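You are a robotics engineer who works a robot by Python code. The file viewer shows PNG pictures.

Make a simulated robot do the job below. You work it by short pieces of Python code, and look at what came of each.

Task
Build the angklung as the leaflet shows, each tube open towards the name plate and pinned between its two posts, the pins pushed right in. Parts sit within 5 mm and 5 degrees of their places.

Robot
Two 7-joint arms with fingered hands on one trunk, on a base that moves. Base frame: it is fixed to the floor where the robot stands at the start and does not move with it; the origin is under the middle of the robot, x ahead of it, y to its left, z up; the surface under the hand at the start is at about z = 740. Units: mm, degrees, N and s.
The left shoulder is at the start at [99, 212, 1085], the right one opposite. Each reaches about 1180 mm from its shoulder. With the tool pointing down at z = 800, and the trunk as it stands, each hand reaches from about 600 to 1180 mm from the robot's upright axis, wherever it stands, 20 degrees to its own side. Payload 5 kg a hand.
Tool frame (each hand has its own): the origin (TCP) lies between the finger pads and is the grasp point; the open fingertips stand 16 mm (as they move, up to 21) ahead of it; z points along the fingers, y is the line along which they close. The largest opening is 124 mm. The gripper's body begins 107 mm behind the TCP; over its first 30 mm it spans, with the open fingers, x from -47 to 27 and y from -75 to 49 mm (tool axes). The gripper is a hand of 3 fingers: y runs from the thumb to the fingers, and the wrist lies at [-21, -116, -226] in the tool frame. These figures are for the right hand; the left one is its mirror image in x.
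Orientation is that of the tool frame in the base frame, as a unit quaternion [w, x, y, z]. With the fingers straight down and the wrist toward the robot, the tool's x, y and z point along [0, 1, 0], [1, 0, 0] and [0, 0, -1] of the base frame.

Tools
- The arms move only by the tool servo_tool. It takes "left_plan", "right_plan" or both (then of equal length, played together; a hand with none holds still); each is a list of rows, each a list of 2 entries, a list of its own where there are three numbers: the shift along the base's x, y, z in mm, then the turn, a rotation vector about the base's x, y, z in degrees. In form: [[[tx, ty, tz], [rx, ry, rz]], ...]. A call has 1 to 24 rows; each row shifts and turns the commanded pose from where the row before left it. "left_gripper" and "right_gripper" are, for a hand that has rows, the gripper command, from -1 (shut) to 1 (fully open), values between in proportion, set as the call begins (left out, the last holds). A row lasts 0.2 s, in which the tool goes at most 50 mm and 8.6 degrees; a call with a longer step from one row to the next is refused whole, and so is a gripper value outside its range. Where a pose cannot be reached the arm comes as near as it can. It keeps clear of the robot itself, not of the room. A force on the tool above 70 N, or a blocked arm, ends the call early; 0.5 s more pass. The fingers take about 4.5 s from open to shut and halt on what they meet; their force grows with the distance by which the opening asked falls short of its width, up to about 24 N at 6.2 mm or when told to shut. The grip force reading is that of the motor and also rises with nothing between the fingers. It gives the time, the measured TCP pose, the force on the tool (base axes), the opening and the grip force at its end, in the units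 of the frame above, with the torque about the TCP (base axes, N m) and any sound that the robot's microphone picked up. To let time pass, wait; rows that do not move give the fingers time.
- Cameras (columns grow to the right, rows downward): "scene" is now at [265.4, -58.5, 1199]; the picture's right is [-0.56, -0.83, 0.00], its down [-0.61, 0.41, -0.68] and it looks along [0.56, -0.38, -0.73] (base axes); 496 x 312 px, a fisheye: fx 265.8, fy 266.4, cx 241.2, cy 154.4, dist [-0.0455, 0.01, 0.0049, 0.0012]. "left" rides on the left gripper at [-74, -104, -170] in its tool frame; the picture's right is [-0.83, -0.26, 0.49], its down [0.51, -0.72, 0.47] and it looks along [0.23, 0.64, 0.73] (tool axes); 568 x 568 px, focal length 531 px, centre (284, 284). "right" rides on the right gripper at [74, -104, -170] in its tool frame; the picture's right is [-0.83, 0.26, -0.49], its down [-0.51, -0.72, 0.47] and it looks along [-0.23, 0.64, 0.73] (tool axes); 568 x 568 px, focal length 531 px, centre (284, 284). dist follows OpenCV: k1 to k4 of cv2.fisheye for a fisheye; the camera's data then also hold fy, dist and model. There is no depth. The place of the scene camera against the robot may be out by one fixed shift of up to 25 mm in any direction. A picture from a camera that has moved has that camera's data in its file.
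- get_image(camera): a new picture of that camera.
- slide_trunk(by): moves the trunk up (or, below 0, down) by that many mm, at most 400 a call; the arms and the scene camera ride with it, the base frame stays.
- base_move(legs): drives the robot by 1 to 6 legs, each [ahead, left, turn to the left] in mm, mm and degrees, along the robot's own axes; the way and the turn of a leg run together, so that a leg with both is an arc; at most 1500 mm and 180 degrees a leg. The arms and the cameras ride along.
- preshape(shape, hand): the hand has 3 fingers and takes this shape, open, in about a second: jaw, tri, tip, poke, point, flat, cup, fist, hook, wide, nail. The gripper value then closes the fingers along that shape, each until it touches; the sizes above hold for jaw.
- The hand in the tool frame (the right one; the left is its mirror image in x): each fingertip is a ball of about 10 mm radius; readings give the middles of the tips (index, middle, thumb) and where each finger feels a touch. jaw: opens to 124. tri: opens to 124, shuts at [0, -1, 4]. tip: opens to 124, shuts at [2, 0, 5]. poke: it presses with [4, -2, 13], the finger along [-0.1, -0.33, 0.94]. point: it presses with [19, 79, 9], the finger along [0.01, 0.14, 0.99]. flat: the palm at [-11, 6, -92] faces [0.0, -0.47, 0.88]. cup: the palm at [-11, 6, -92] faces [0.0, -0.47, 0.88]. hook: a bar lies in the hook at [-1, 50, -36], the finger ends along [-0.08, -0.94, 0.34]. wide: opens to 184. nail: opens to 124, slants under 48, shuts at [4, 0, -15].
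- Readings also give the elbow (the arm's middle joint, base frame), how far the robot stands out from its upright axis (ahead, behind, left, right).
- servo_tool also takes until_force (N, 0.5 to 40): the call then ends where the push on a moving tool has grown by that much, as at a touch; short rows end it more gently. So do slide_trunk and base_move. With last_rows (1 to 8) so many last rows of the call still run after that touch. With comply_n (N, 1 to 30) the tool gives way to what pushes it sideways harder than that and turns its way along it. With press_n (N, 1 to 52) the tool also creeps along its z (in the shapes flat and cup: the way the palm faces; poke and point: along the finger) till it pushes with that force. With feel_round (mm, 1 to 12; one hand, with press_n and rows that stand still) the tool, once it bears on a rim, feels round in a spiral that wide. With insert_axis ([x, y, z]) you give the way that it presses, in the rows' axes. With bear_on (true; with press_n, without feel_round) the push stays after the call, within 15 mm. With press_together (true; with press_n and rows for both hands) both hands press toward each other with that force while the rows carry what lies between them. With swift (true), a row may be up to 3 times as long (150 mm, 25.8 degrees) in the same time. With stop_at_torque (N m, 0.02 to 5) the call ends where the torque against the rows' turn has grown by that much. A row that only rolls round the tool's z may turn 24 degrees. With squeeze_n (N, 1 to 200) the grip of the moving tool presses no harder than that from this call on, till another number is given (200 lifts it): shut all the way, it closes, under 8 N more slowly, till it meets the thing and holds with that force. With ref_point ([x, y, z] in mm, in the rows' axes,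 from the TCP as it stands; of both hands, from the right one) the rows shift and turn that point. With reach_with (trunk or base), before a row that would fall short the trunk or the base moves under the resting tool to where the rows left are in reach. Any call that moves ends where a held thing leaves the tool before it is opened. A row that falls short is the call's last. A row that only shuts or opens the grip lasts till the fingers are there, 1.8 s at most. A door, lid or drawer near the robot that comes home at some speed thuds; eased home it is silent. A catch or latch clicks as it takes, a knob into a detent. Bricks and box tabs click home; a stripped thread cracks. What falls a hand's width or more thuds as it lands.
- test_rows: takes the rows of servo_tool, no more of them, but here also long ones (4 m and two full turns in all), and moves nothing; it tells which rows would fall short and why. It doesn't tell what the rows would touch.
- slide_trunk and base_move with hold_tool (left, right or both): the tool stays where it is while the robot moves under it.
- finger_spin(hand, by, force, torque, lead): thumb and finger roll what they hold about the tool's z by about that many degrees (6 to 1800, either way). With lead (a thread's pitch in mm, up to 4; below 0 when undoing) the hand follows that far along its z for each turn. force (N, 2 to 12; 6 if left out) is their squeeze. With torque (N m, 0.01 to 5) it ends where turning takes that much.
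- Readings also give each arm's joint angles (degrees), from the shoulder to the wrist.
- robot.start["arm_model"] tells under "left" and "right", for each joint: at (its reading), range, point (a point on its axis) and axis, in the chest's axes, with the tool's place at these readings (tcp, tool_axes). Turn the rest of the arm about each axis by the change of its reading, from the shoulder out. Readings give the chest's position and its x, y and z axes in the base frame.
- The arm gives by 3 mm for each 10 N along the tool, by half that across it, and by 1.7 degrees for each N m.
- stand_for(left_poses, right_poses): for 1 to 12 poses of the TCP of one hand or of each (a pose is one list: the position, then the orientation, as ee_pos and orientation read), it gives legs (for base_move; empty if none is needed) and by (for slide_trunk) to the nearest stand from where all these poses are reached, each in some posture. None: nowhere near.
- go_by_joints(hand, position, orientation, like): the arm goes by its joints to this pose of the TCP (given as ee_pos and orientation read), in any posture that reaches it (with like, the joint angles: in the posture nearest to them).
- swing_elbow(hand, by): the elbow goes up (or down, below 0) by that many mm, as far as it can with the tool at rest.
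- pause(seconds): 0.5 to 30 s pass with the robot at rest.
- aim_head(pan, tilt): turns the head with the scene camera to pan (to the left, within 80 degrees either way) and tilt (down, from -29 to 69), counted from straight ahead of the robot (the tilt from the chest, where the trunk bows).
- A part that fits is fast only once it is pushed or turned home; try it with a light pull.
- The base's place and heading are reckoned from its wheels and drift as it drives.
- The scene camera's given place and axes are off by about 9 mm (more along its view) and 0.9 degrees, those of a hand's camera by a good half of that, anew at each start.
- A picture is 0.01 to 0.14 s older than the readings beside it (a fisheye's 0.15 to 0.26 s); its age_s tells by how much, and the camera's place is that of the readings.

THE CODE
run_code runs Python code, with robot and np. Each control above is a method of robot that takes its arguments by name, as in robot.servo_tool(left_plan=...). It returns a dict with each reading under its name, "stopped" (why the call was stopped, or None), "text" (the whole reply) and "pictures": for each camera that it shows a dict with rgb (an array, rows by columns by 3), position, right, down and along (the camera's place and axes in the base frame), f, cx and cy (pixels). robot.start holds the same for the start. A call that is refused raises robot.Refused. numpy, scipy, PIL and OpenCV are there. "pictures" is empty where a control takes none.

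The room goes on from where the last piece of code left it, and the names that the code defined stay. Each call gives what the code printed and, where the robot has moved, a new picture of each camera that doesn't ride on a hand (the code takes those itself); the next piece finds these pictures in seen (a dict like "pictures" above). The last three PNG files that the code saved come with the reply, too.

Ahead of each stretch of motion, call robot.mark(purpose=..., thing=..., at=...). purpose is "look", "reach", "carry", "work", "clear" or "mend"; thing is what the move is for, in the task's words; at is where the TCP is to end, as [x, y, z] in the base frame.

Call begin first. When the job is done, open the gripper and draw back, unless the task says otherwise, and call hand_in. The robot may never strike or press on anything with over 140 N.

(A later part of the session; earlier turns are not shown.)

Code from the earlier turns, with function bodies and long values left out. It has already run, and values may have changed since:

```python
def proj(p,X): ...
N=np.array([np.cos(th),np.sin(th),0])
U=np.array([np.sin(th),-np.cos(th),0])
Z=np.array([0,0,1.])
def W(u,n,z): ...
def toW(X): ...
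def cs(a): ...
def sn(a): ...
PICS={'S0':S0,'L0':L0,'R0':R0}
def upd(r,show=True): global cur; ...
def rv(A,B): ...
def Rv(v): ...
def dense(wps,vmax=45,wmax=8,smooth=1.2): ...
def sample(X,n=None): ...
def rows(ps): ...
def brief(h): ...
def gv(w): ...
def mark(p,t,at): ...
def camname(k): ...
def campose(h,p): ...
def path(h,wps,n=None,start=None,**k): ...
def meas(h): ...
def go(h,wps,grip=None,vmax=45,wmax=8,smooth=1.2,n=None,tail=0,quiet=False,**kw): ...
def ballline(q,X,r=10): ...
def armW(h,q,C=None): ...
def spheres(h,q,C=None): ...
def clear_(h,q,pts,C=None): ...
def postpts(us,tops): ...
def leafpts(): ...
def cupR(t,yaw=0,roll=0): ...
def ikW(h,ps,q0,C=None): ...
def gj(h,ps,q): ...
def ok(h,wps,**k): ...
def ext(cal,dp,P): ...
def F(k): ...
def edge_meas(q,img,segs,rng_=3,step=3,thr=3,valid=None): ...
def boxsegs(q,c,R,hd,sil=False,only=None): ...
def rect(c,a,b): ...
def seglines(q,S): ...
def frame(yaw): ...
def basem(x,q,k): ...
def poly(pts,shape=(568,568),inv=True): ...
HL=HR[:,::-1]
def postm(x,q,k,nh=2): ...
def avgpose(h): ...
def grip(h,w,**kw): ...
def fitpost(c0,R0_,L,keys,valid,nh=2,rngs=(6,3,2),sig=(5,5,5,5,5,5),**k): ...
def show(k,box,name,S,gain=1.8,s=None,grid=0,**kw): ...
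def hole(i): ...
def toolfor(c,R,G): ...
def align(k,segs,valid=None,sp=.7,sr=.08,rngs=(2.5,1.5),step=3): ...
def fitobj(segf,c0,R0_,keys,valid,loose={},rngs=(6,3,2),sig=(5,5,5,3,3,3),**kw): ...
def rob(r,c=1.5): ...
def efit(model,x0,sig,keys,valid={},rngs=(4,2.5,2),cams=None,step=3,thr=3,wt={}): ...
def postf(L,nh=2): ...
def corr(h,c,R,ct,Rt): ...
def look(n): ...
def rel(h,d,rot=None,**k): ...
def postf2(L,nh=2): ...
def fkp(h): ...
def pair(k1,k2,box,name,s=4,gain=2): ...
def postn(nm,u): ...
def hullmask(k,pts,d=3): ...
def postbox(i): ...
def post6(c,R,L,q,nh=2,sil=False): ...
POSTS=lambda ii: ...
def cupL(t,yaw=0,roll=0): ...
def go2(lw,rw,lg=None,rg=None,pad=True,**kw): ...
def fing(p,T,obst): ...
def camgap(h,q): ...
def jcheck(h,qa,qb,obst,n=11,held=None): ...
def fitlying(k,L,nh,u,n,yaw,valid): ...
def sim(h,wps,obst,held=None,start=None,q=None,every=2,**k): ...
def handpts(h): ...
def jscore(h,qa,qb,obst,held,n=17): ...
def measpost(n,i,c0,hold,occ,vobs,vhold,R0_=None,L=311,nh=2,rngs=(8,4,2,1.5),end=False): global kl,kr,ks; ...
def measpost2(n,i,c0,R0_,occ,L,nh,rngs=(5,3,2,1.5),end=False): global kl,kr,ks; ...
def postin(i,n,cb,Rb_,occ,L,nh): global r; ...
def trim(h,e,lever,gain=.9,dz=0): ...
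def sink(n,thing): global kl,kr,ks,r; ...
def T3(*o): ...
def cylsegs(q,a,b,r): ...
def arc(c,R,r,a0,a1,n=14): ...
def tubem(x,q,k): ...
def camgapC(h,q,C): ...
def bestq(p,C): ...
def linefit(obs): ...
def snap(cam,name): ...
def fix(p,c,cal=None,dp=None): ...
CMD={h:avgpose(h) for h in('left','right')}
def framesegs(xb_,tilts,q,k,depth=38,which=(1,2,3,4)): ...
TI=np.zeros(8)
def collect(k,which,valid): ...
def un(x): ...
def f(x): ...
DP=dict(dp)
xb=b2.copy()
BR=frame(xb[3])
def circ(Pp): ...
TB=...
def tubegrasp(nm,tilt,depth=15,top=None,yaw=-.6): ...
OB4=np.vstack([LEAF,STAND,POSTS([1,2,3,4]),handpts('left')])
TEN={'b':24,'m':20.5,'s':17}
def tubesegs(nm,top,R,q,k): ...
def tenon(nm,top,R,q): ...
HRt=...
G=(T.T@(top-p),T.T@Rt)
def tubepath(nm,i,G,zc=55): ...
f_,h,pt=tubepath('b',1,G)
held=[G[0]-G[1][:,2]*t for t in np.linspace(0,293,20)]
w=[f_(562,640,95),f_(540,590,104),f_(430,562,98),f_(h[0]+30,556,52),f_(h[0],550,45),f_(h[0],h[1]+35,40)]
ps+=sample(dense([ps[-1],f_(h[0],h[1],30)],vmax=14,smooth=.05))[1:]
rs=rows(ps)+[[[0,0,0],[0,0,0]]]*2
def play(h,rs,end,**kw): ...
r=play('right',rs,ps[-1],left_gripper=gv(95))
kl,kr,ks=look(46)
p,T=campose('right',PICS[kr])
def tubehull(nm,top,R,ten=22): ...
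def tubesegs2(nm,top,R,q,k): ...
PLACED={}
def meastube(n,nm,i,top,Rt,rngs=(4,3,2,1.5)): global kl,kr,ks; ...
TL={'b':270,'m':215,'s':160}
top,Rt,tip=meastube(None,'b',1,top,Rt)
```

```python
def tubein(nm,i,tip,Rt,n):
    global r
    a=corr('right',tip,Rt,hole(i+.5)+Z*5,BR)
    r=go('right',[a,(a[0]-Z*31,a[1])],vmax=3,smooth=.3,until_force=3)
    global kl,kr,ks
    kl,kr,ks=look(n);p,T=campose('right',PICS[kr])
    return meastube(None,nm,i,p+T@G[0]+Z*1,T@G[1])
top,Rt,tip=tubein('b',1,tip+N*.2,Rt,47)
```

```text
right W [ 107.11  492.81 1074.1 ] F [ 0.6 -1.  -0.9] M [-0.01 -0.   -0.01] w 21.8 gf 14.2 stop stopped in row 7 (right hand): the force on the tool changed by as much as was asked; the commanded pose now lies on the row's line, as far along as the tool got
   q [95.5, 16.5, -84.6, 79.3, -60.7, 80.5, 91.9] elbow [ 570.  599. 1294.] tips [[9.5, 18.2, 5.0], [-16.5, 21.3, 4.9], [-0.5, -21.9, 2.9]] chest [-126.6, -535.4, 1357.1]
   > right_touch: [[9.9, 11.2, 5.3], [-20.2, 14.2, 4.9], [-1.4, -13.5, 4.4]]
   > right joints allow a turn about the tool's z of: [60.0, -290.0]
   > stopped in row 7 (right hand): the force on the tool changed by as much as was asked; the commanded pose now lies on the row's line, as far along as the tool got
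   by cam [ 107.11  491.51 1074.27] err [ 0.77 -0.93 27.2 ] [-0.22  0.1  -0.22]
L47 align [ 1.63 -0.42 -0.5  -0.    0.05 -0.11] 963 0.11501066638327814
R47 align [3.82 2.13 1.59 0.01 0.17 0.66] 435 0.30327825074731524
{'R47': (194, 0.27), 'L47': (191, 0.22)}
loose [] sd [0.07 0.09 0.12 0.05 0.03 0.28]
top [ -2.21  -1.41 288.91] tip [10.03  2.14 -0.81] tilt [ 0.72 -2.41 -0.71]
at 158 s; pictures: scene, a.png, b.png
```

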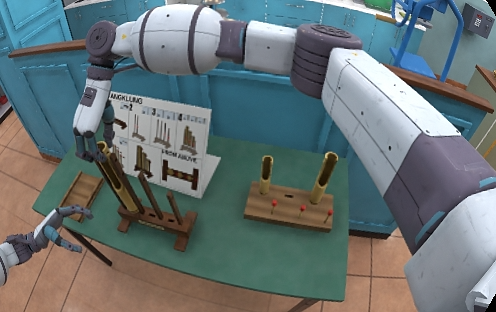

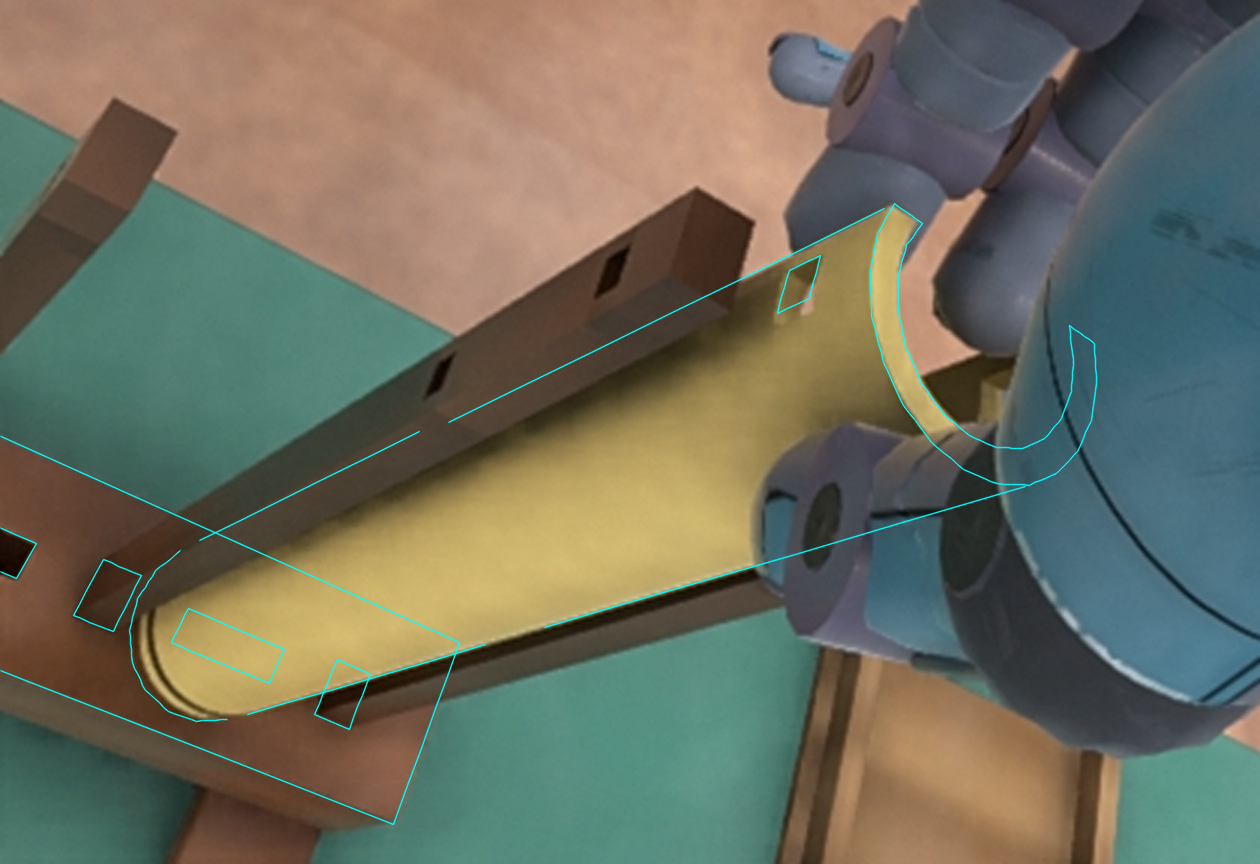

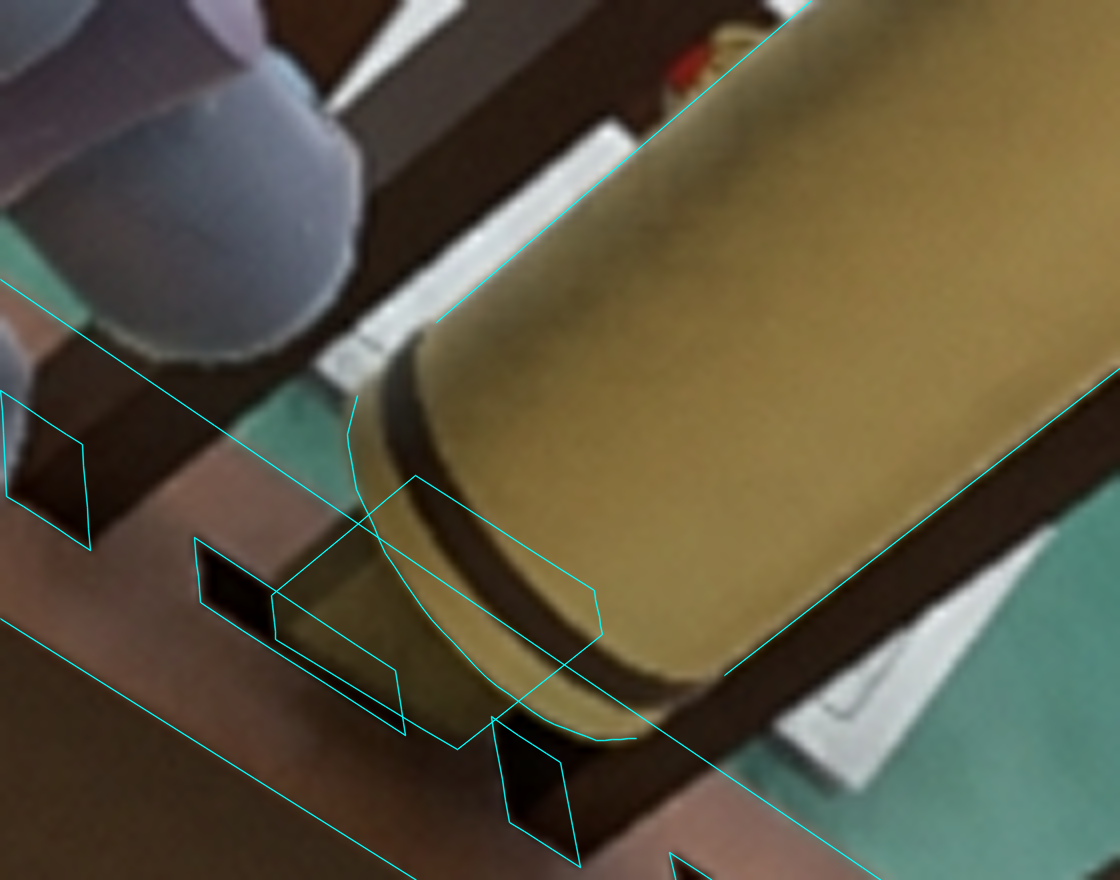

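```python
HLo=poly([(0,130),(100,115),(160,140),(245,180),(298,275),(280,305),(245,330),(260,450),(370,490),(370,568),(0,568)])
def fitframe(keys,masks,rngs=(6,3,1.5),move=False):
    global TI
    cams={k:fix(PICS[k],camname(k)) for k in keys};nk=len(keys);T0=TI.copy()
    def m(x,q,k):
        b=xb.copy();b[[0,1,3]]+=x[8:11];S=framesegs(b,T0+x[:8],q,k);e=x[11+6*keys.index(k):17+6*keys.index(k)];E=Rv(-e[3:]);c=q['position']
        return [(None,None) if a is None else (c+E@(a-c-e[:3]),c+E@(b_-c-e[:3])) for a,b_ in S]
    x,sd=efit(m,np.zeros(11+6*nk),[.3]*8+([2,2,1] if move else [.01]*3)+([.8]*3+[.1]*3)*nk,keys,masks,rngs=rngs,cams=cams,step=5)
    TI=T0+x[:8]
    for j,k in enumerate(keys): DP[k]=x[11+6*j:17+6*j];print(k,DP[k])
    print('post tilts',TI,'base shift',x[8:11]);return x
def meastube(n,nm,i,top,Rt,rngs=(4,3,2,1.5),hand=True):
    global kl,kr,ks
    if n is not None: kl,kr,ks=look(n)
    M={};MA={}
    for k,m in((kl,HLo),(kr,HRt)):
        ma=m&hullmask(k,tubehull(nm,top,Rt),5)
        for n2,(t2,R2) in PLACED.items(): ma&=hullmask(k,tubehull(n2,t2,R2,0),3)
        MA[k]=ma
    fitframe([kl,kr],MA)
    for k,m in((kl,HLo),(kr,HRt)):
        M[k]=m.copy();cu=toW(F(k)['position'])[0]
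        for j in(1,2,3,4):
            if (j<=i)==(cu<toW(top)[0]): M[k]&=hullmask(k,postbox(j),4)
        for n2,(t2,R2) in PLACED.items():
            if k==kl: M[k]&=hullmask(k,tubehull(n2,t2,R2,0),3)
    if hand: d=DP[kr];c0=F(kr)['position'];top=c0+Rv(d[3:])@(top+d[:3]-c0);Rt=Rv(d[3:])@Rt
    top,Rt=fitobj(lambda c,R,q,k:tubesegs2(nm,c,R,q,k) if k[0]=='L' else tubesegs(nm,c,R,q,k),top,Rt,[kr,kl],M,{},rngs=rngs,sig=(3,3,2,1.5,1.5,4),step=2)
    tip=top-Rt[:,2]*(TL[nm]+20)
    print('top',toW(top-hole(i+.5)),'tip',toW(tip-hole(i+.5)),'tilt',toW(rv(BR,Rt)))
    show(kr,(0,280,420,568),'a.png',tubesegs2(nm,top,Rt,F(kr),kr)+basem(xb,0,0),gain=1.3,s=3)
    c=proj(F(kl),hole(i+.5)+Z*25)[0].astype(int)
    show(kl,(c[0]-60,c[1]-50,c[0]+60,c[1]+50),'b.png',tubesegs2(nm,top,Rt,F(kl),kl)+boxsegs(F(kl),tip+Rt[:,2]*10,Rt,[TEN[nm]/2,3.8,10],sil=True)+basem(xb,0,0),gain=1.8,s=8)
    return top,Rt,tip
top,Rt,tip=meastube(None,'b',1,top+U*1.5,Rv(N*.5)@Rt,hand=False)
show(kl,(250,280,350,360),'c.png',None,gain=2.5,s=10)
```

```text
{'L47': (610, 0.1), 'R47': (253, 0.15)}
L47 [ 1.09 -0.66 -0.46  0.01  0.05 -0.03]
R47 [ 0.62  1.79 -0.65  0.07 -0.05  0.13]
post tilts [-0.01  0.04  0.02  0.22  0.01 -0.08 -0.03  0.04] base shift [ 0. -0. -0.]
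{'R47': (188, 0.12), 'L47': (176, 0.09)}
loose [] sd [0.06 0.09 0.13 0.06 0.03 0.24]
top [ -0.61  -1.47 289.09] tip [ 9.22  1.62 -0.73] tilt [ 0.57 -1.96  2.67]
at 158 s; pictures: a.png, b.png, c.png
```

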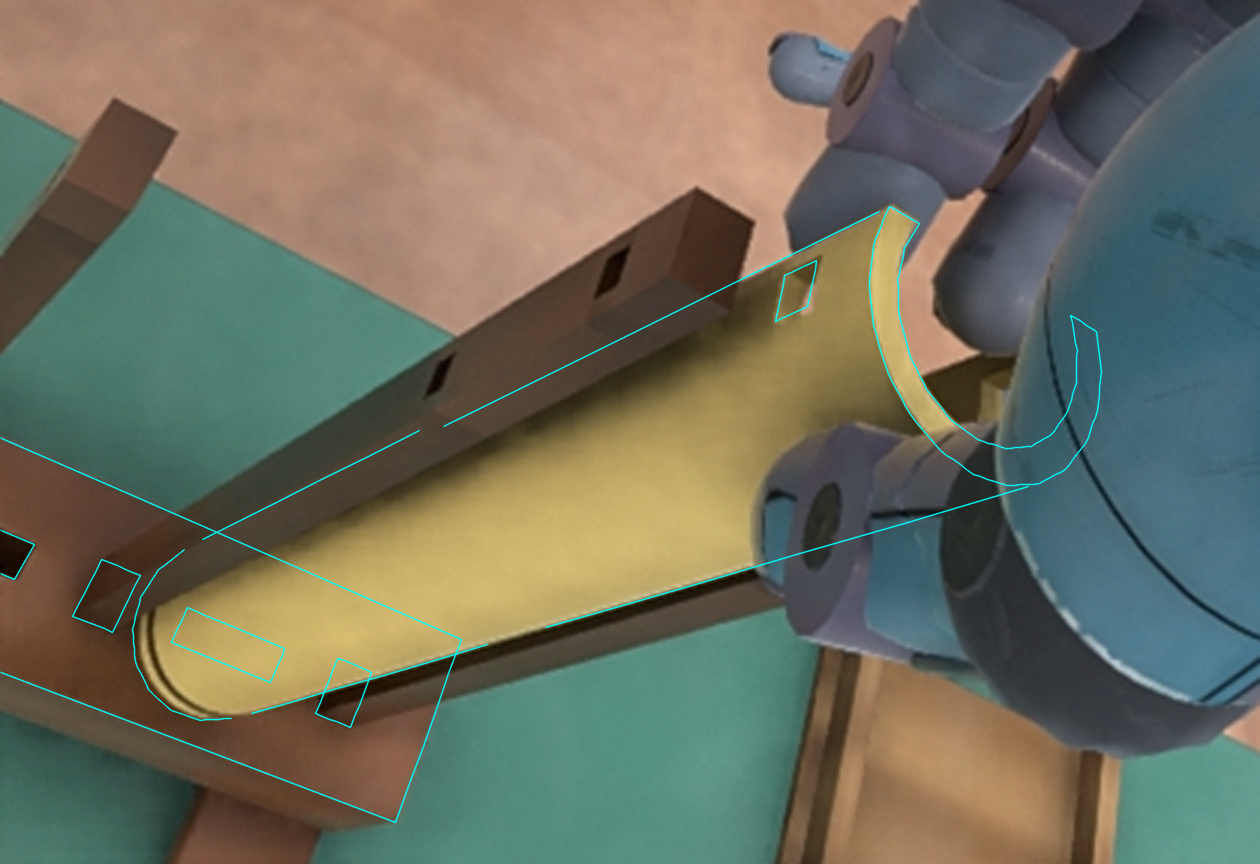

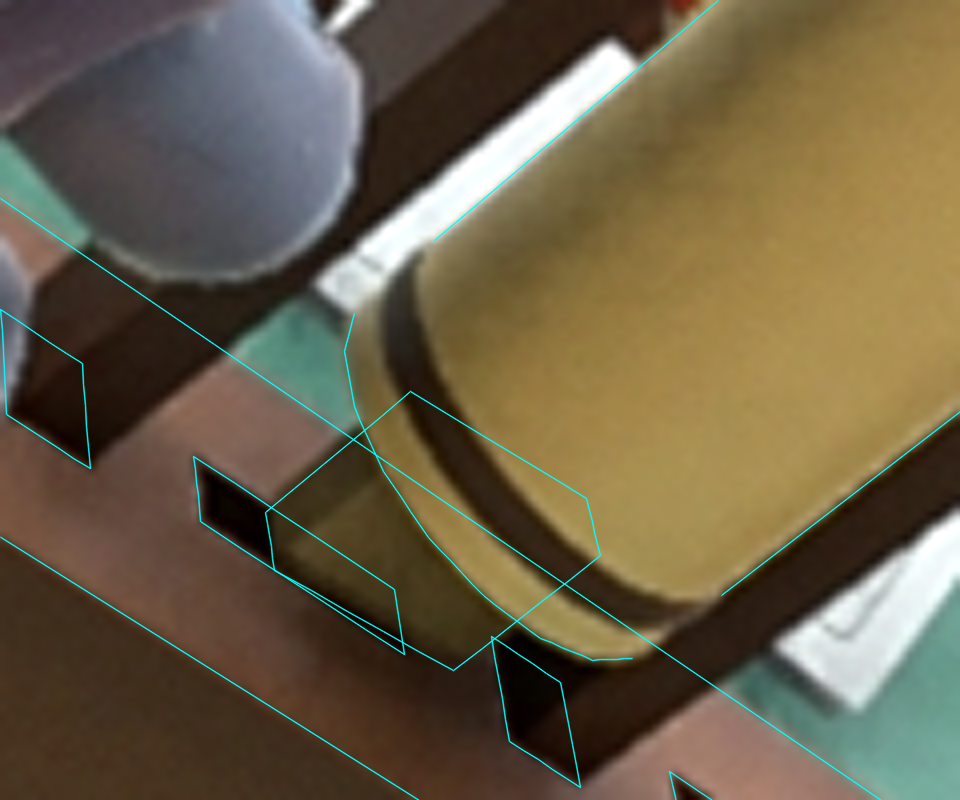

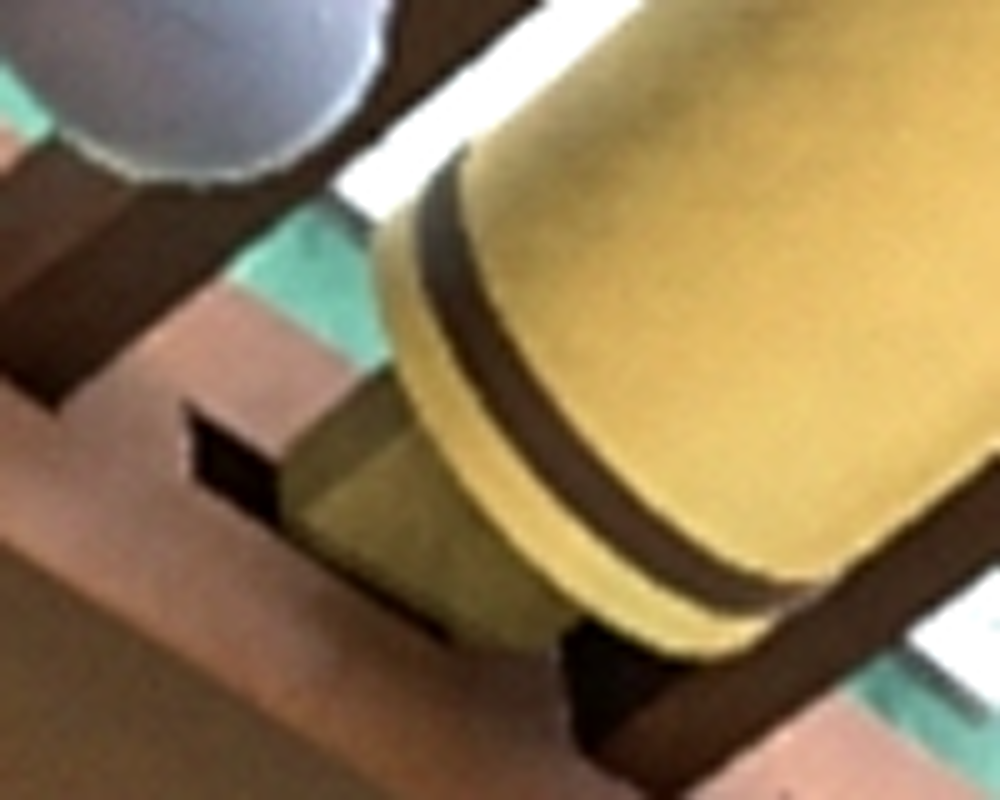

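```python
import inspect
p,T=CMD['right']
mark('mend','large tube',p+Z*4)
r=rel('right',Z*4.5+N*1.0,rot=N*1.1-U*0.5-Z*2.2,vmax=2,wmax=.8,smooth=0,tail=2)
p1,T1=meas('right')
D=Rv(N*1.1-U*0.5-Z*2.2)
top,Rt,tip=meastube(48,'b',1,top+Z*4.5+N*1,D@Rv(N*.3)@Rt,hand=False)
```

```text
right W [ 106.49  493.89 1077.1 ] F [ 0.2  0.6 -0.5] M [-0.02 -0.02  0.  ] w 21.7 gf 13.8 stop None
   q [95.3, 17.5, -84.2, 80.5, -61.0, 78.6, 93.3] elbow [ 578.  606. 1288.] tips [[9.5, 18.2, 5.0], [-16.5, 21.3, 4.9], [-0.5, -21.9, 2.9]] chest [-127.0, -535.6, 1357.2]
   > left_mean force: [0.06, -0.04, 0.08]
   > right_mean force: [0.03, 0.16, -0.78]
   > right_touch: [[10.2, 10.5, 5.3], [-19.6, 14.2, 5.0], [-1.8, -14.0, 3.9]]
   > right joints allow a turn about the tool's z of: [60.0, -290.0]
   by cam [ 107.08  492.96 1077.33] err [-0.03  0.45 -1.43] [ 0.3  -0.13  0.26]
{'L48': (638, 0.09), 'R48': (261, 0.13)}
L48 [ 1.24 -0.69 -0.4   0.01  0.07 -0.05]
R48 [ 0.23  1.64 -0.74  0.06 -0.05  0.  ]
post tilts [-0.13  0.08 -0.01  0.06 -0.02 -0.09 -0.1   0.09] base shift [ 0. -0.  0.]
{'R48': (191, 0.15), 'L48': (152, 0.06)}
loose [] sd [0.06 0.1  0.13 0.06 0.03 0.24]
top [ -0.83  -0.03 291.98] tip [6.53 2.02 2.08] tilt [ 0.4  -1.46  0.5 ]
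at 160 s; pictures: scene, a.png, b.png
```

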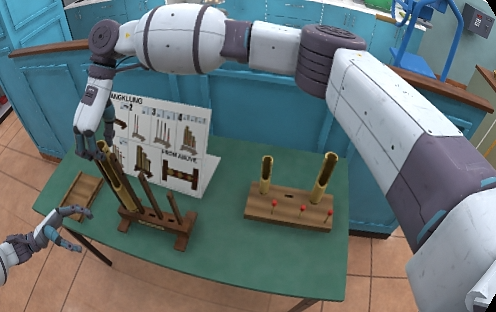

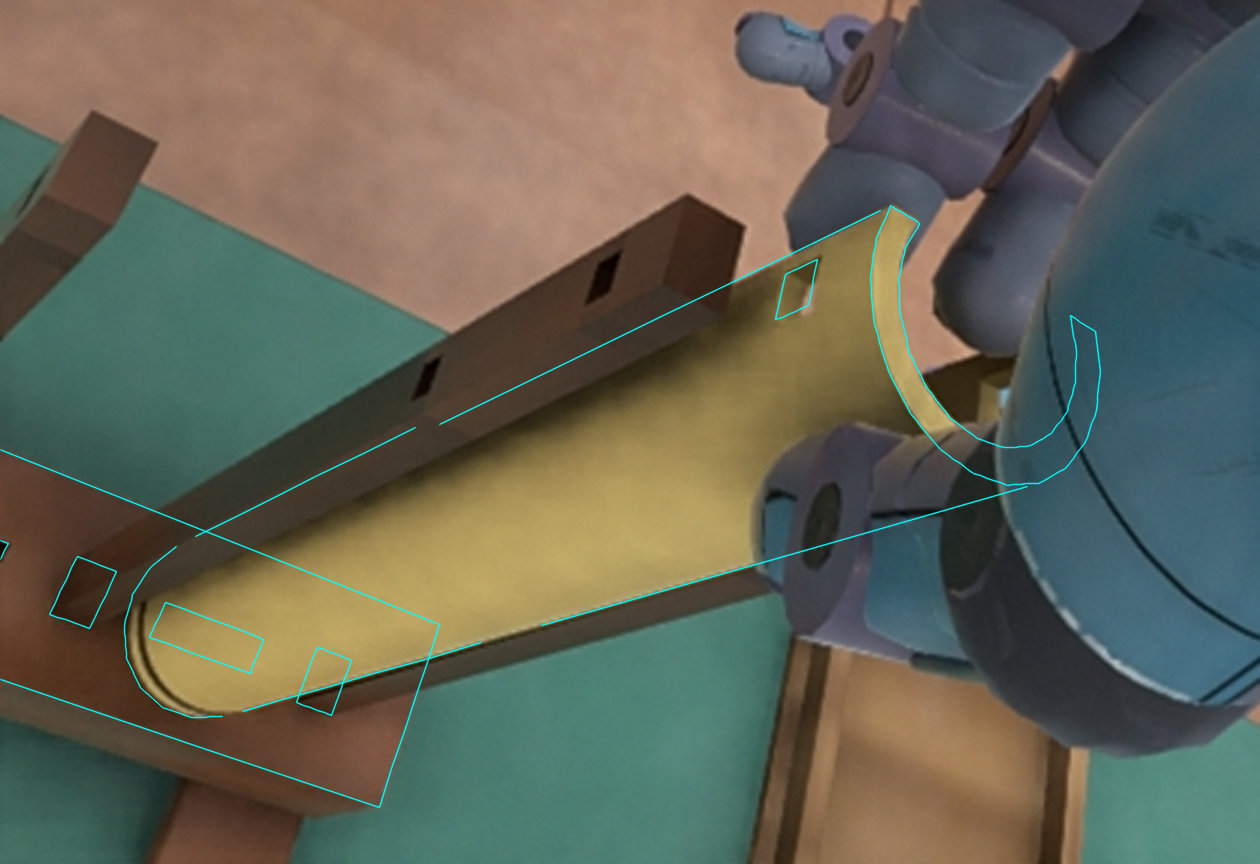

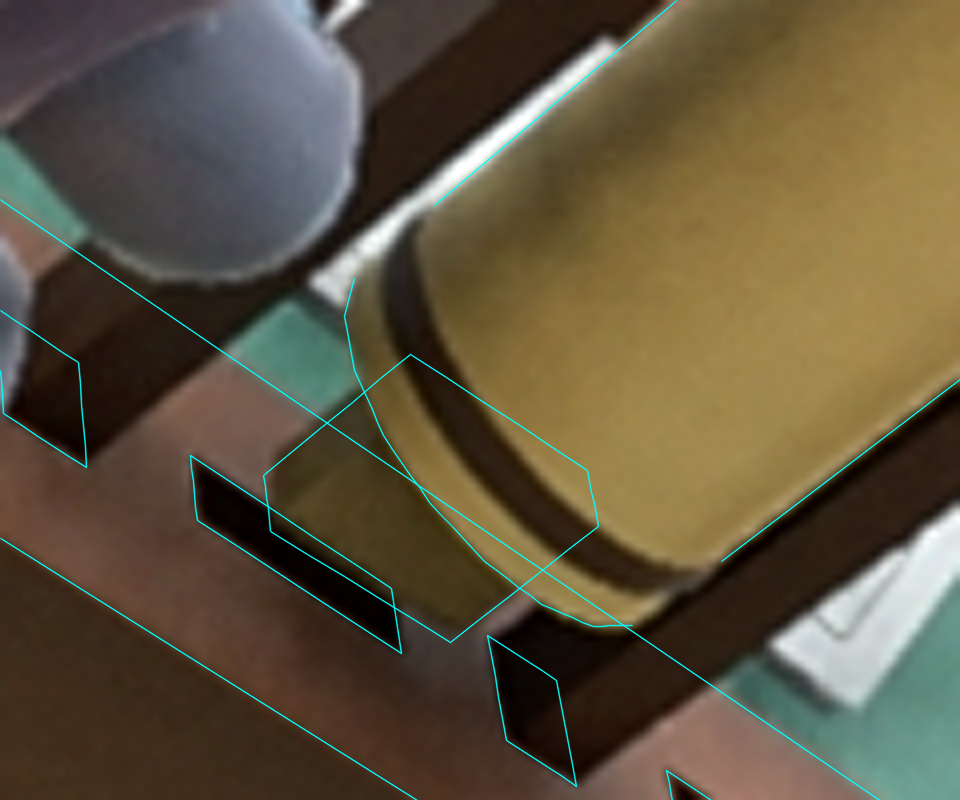

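```python
a=corr('right',tip,Rt,hole(1.5)+Z*3.5,BR)
print(toW(a[0]-CMD['right'][0]),toW(rv(CMD['right'][1],a[1])))
r=go('right',[a],vmax=2,wmax=.6,smooth=0,tail=2)
top,Rt,tip=meastube(49,'b',1,hole(1.5)+Z*293.5,BR,hand=False)
```

```text
[ 0.67 -0.11  1.23] [-0.4   1.46 -0.5 ]
right W [ 106.95  492.66 1079.4 ] F [ 0.4 -0.2 -0.9] M [-0.03  0.   -0.02] w 21.7 gf 14.1 stop None
   q [94.8, 18.5, -83.6, 81.8, -61.2, 77.1, 93.1] elbow [ 583.  608. 1287.] tips [[9.5, 18.2, 5.0], [-16.5, 21.3, 4.9], [-0.5, -21.9, 2.9]] chest [-127.0, -535.8, 1357.2]
   > left_mean force: [0.25, 0.02, -0.4]
   > right_mean force: [-0.17, 0.3, -0.83]
   > right_touch: [[10.0, 11.1, 4.7], [-20.2, 13.2, 5.8], [-1.9, -14.2, 3.8]]
   > right joints allow a turn about the tool's z of: [60.0, -290.0]
   by cam [ 108.8   492.47 1078.91] err [ 1.01  0.07 -1.09] [0.3  0.14 0.14]
{'L49': (656, 0.09), 'R49': (227, 0.13)}
L49 [ 1.24 -0.56 -0.55 -0.01  0.06 -0.06]
R49 [ 0.63  2.26 -0.7   0.12 -0.07 -0.06]
post tilts [-0.14  0.08 -0.07  0.13 -0.04 -0.05 -0.14  0.2 ] base shift [ 0. -0.  0.]
{'R49': (188, 0.14), 'L49': (151, 0.05)}
loose [] sd [0.06 0.09 0.11 0.06 0.03 0.24]
top [  0.5    0.33 294.56] tip [-1.61 -0.38  4.57] tilt [-0.14  0.42  0.04]
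at 161 s; pictures: scene, a.png, b.png
```

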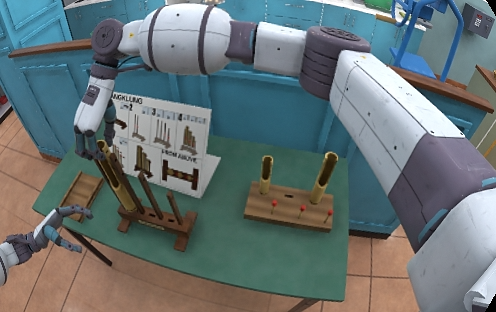

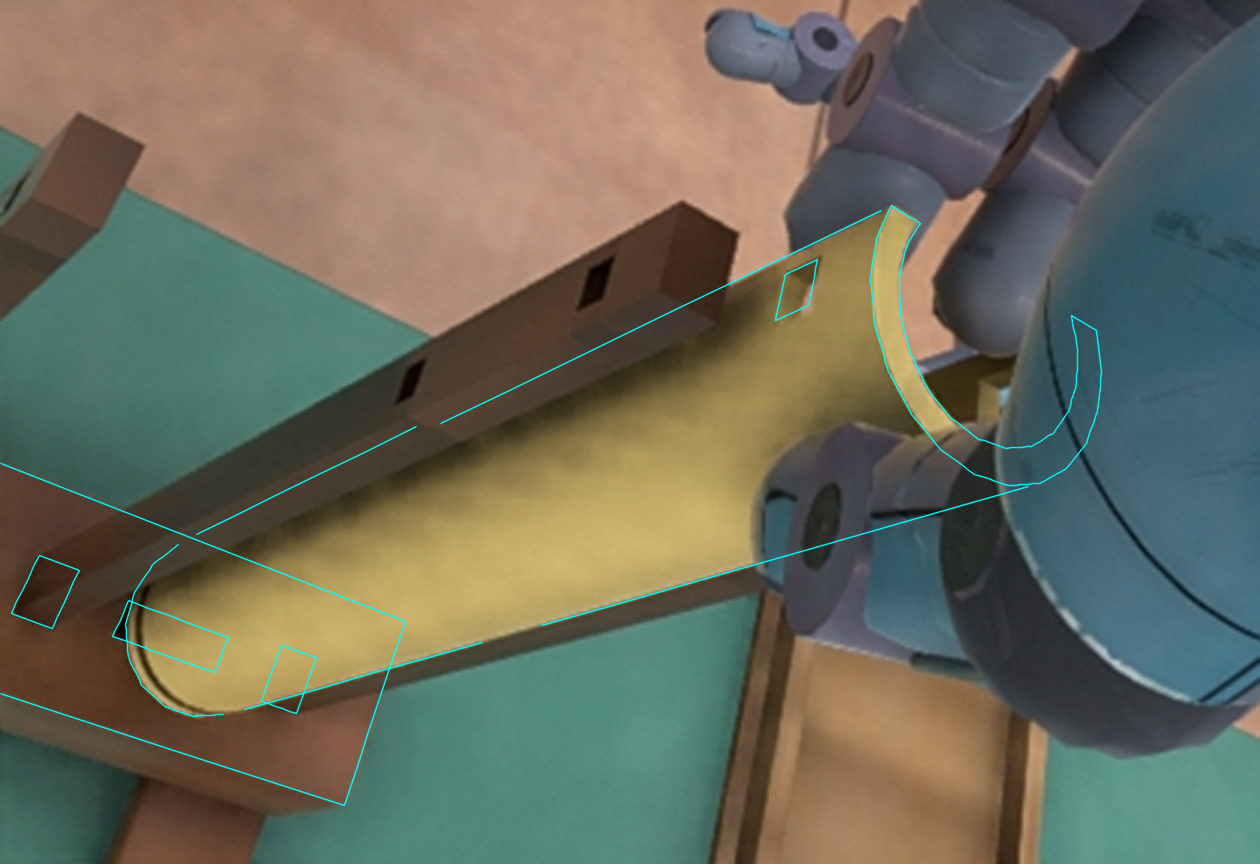

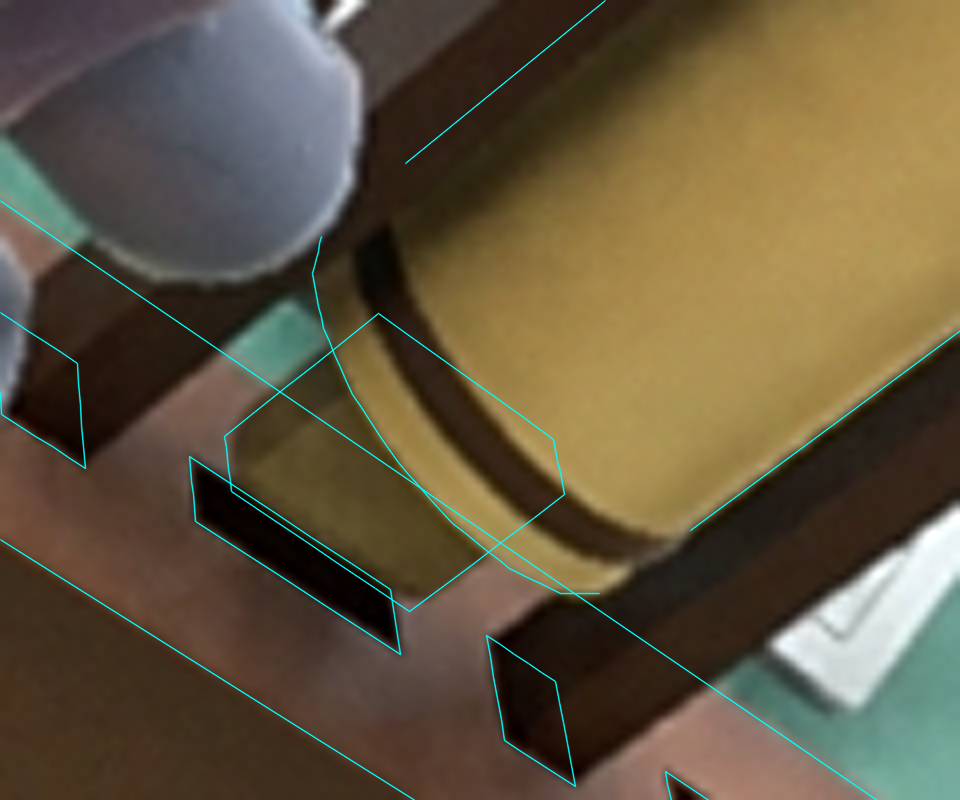

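```python
p,T=CMD['right']
mark('carry','large tube',p-Z*25)
e=toW(tip-hole(1.5));rot=np.degrees(U*(-e[1]/280)+N*(e[0]/280))*.8
T1=Rv(rot)@T
r=go('right',[(p-Z*2.5,T1),(p-Z*9,T1)],vmax=1.5,wmax=.2,smooth=0,tail=1,until_force=1.8)
top,Rt,tip=meastube(50,'b',1,hole(1.5)+Z*(294.5-(p[2]-CMD['right'][0][2])),BR,hand=False)
```

```text
right W [ 106.93  493.08 1076.5 ] F [-1.1 -0.8  1.8] M [ 0.01 -0.02 -0.03] w 21.8 gf 14.0 stop stopped in row 6 (right hand): the force on the tool changed by as much as was asked; the commanded pose now lies on the row's line, as far along as the tool got
   q [94.7, 18.3, -83.9, 81.5, -61.3, 77.3, 93.1] elbow [ 582.  607. 1283.] tips [[7.6, 18.3, 5.2], [-16.4, 20.2, 5.5], [-0.5, -21.9, 2.9]] chest [-127.1, -535.5, 1357.2]
   > right_touch: [[10.2, 12.1, 4.9], [-20.0, 14.2, 5.0], [-2.3, -13.8, 3.3]]
   > right joints allow a turn about the tool's z of: [60.0, -290.0]
   > stopped in row 6 (right hand): the force on the tool changed by as much as was asked; the commanded pose now lies on the row's line, as far along as the tool got
   by cam [ 108.98  492.78 1074.4 ] err [1.2  0.38 3.4 ] [ 0.47 -0.1   0.06]
{'L50': (628, 0.09), 'R50': (238, 0.11)}
L50 [ 1.16 -0.6  -0.74 -0.01  0.02 -0.06]
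R50 [ 0.82  2.27 -1.14  0.08  0.01  0.03]
post tilts [-0.12  0.11  0.    0.09  0.01 -0.04 -0.12  0.22] base shift [ 0. -0.  0.]
{'R50': (187, 0.14), 'L50': (153, 0.06)}
loose [] sd [0.06 0.09 0.12 0.06 0.03 0.24]
top [  0.51   0.27 289.46] tip [-1.61  0.58 -0.53] tilt [ 0.06  0.42 -1.25]
at 162 s; pictures: scene, a.png, b.png
```

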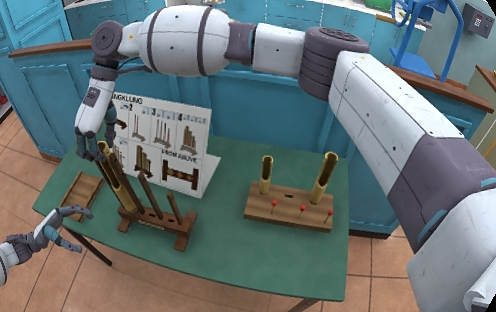

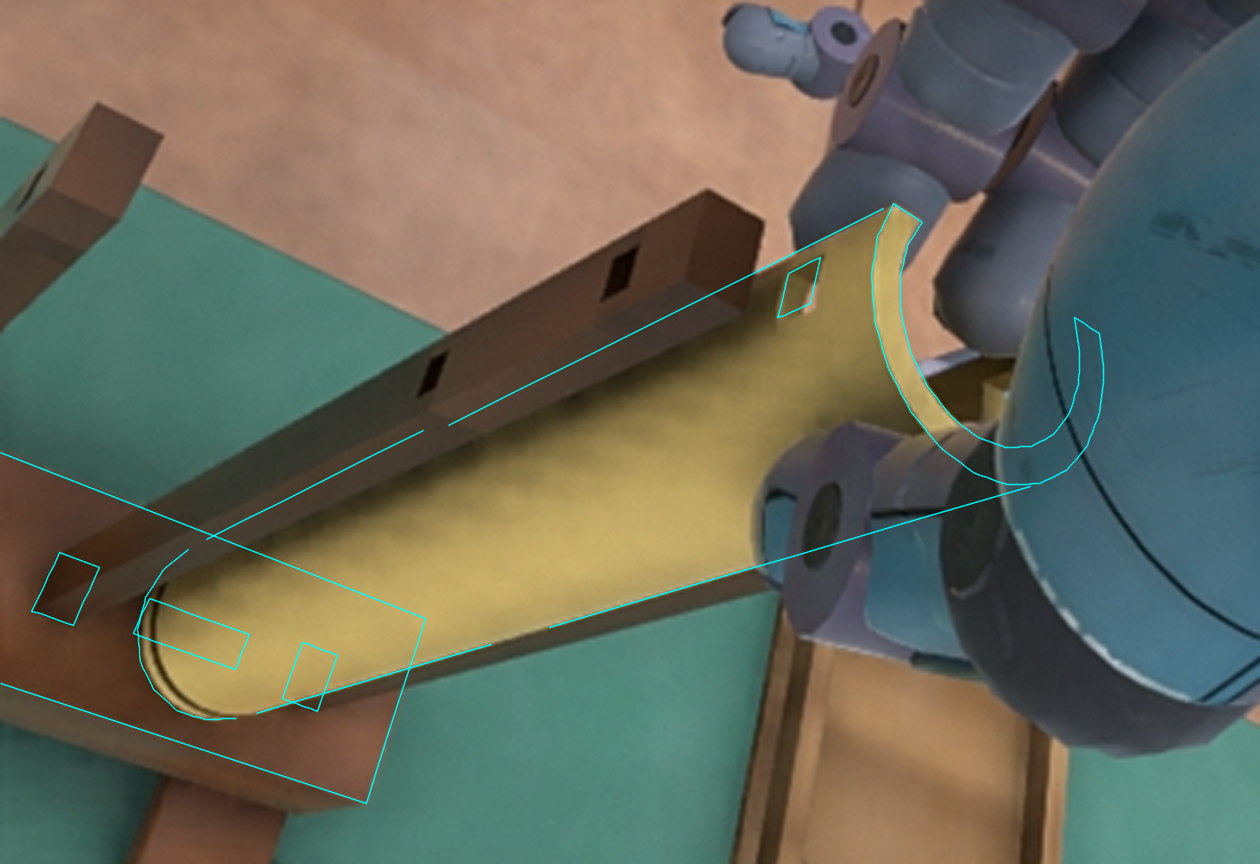

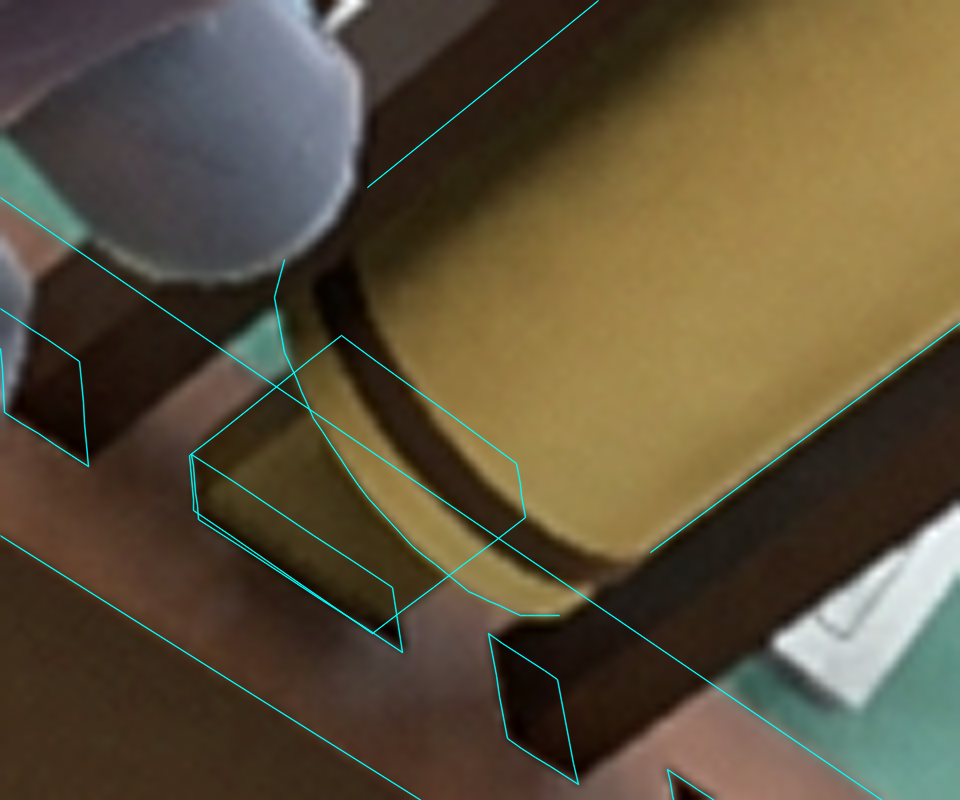

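```python
print([toW(hole(i)) for i in (1,1.5,2,2.5,3,3.5,4)])
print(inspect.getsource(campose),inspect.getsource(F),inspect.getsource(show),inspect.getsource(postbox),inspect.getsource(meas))
def truepose(h,k):
    p,T=campose(h,PICS[k]);d=DP.get(k,np.zeros(6));c1=F(k)['position'];c0=c1-d[:3]
    return c1+Rv(d[3:])@(p-c0),Rv(d[3:])@T
p,T=truepose('right',kr);print(toW(p))
tips=[p+T@np.array(t) for t in [[7.6, 18.3, 5.2], [-16.4, 20.2, 5.5], [-0.5, -21.9, 2.9]]]
for t in tips: print(toW(t),BR.T@(t-hole(2)-Z*273),BR.T@(t-top))
print('top in tool',T.T@(top-p))
def sph(c,k,r=10):
    d=c-F(k)['position'];d/=np.linalg.norm(d);a=np.cross(d,Z);a/=np.linalg.norm(a);b=np.cross(d,a)
    P=[c+r*(a*cs(t)+b*sn(t)) for t in range(0,361,15)];return [(P[i],P[i+1]) for i in range(len(P)-1)]
print(basem(xb,0,0)[0])
show(kr,(180,280,420,480),'a.png',sum([sph(t,kr) for t in tips],[])+framesegs(xb,TI,F(kr),kr),gain=1.5,s=5)
c=proj(F(kl),hole(1.5)+Z*5)[0].astype(int)
show(kl,(c[0]-35,c[1]-30,c[0]+35,c[1]+30),'b.png',[],gain=2.5,s=14)
```

```text
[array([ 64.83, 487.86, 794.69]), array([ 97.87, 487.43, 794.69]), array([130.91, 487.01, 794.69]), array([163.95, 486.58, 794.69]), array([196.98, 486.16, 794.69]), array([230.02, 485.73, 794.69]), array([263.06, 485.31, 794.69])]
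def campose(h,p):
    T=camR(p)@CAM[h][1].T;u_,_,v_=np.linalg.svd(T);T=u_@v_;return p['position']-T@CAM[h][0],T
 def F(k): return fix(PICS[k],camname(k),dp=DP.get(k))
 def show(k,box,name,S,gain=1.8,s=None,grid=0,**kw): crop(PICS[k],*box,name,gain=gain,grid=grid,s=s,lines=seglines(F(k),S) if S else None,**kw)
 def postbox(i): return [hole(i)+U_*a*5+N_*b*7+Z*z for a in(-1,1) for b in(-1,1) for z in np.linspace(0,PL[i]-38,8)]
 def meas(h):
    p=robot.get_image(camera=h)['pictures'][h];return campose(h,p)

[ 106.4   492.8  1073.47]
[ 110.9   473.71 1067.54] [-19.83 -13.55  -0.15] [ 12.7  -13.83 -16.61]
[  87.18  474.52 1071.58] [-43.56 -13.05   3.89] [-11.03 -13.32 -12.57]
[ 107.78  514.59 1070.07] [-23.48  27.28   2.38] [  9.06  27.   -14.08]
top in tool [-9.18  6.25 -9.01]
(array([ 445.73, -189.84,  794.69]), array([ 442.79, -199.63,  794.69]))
at 162 s; pictures: a.png, b.png
```

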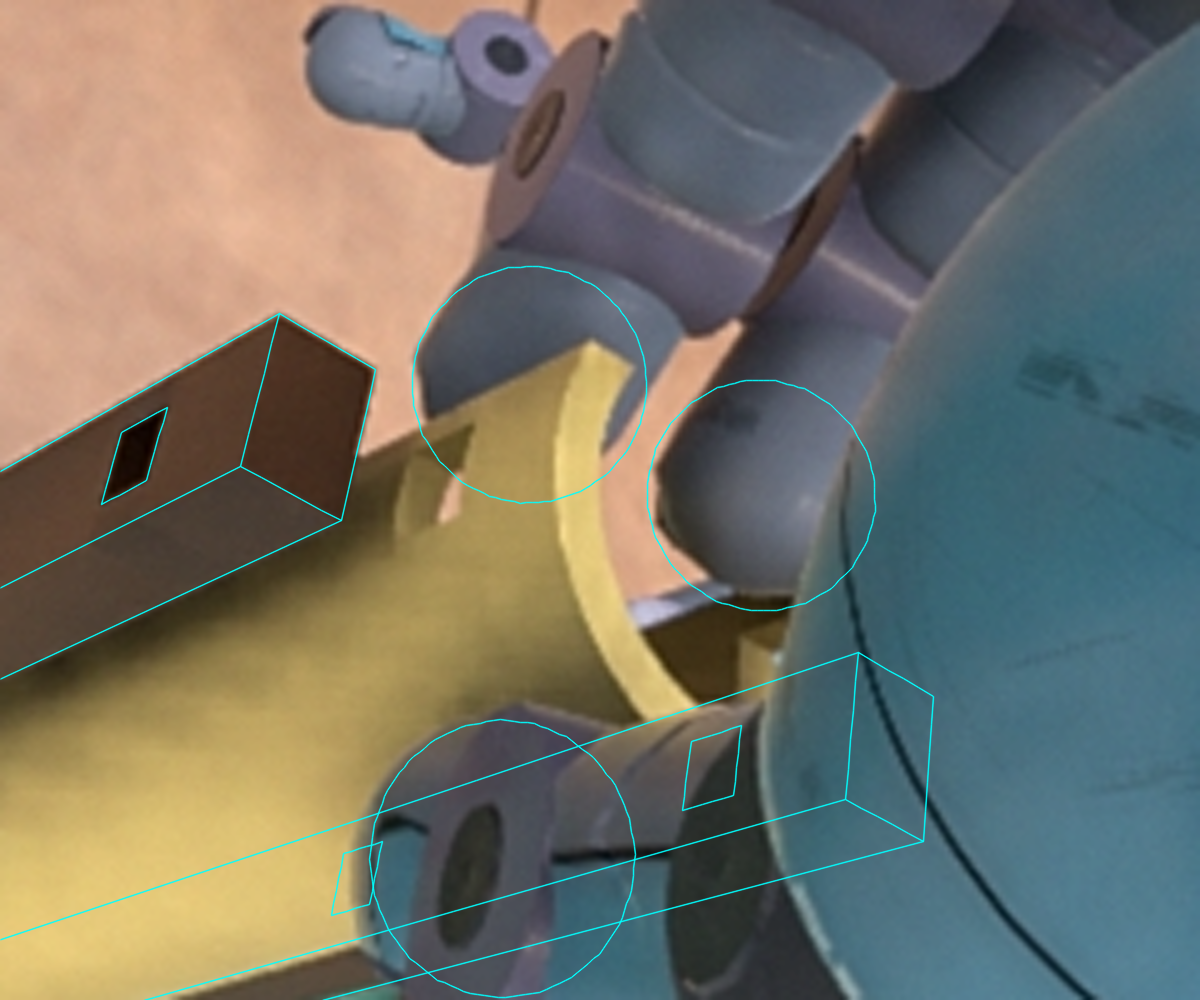

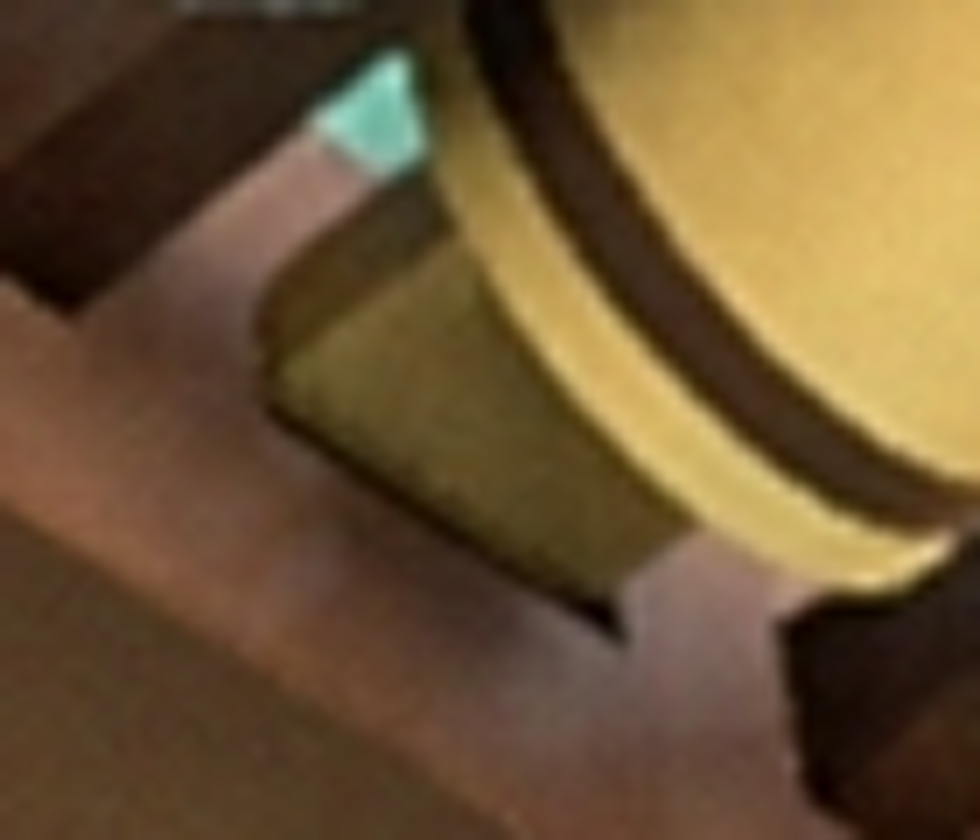

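```python
mark('mend','large tube',CMD['right'][0]+Z*1.5)
e=toW(tip-hole(1.5));rot=np.degrees(U*(-e[1]/280)+N*(e[0]/280))*.8
r=rel('right',Z*2.2,rot=rot,vmax=1.2,wmax=.2,smooth=0,tail=2)
top,Rt,tip=meastube(51,'b',1,hole(1.5)+Z*291,BR,hand=False)
c=proj(F(kl),hole(1.5)+Z*5)[0].astype(int)
show(kl,(c[0]-35,c[1]-30,c[0]+35,c[1]+30),'a.png',[],gain=2.5,s=14)
```

```text
right W [ 107.58  493.36 1076.3 ] F [ 0.6 -0.2  0.2] M [0.01 0.01 0.01] w 21.8 gf 13.9 stop None
   q [94.9, 18.3, -83.9, 81.5, -61.2, 77.4, 93.2] elbow [ 583.  609. 1289.] tips [[7.6, 18.3, 5.2], [-16.4, 20.2, 5.5], [-0.5, -21.9, 2.9]] chest [-127.1, -535.6, 1357.2]
   > left_mean force: [-0.1, -0.34, -0.31]
   > right_mean force: [0.4, -0.21, -1.29]
   > right_touch: [[9.9, 11.8, 4.5], [-19.7, 14.5, 4.6], [-2.2, -13.9, 3.5]]
   > right joints allow a turn about the tool's z of: [60.0, -290.0]
   by cam [ 108.34  493.18 1077.  ] err [-0.64  0.4   0.4 ] [0.13 0.14 0.06]
{'L51': (627, 0.09), 'R51': (261, 0.12)}
L51 [ 1.14 -0.55 -0.5  -0.02  0.05 -0.05]
R51 [ 0.16  1.93 -1.03  0.12  0.    0.06]
post tilts [-0.07  0.04  0.04  0.    0.04 -0.14 -0.21  0.27] base shift [ 0. -0.  0.]
{'R51': (189, 0.15), 'L51': (153, 0.05)}
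loose [] sd [0.06 0.09 0.11 0.06 0.03 0.25]
top [  0.45   0.12 292.2 ] tip [-1.77  0.24  2.21] tilt [ 0.02  0.44 -0.96]
at 163 s; pictures: scene, b.png, a.png
```

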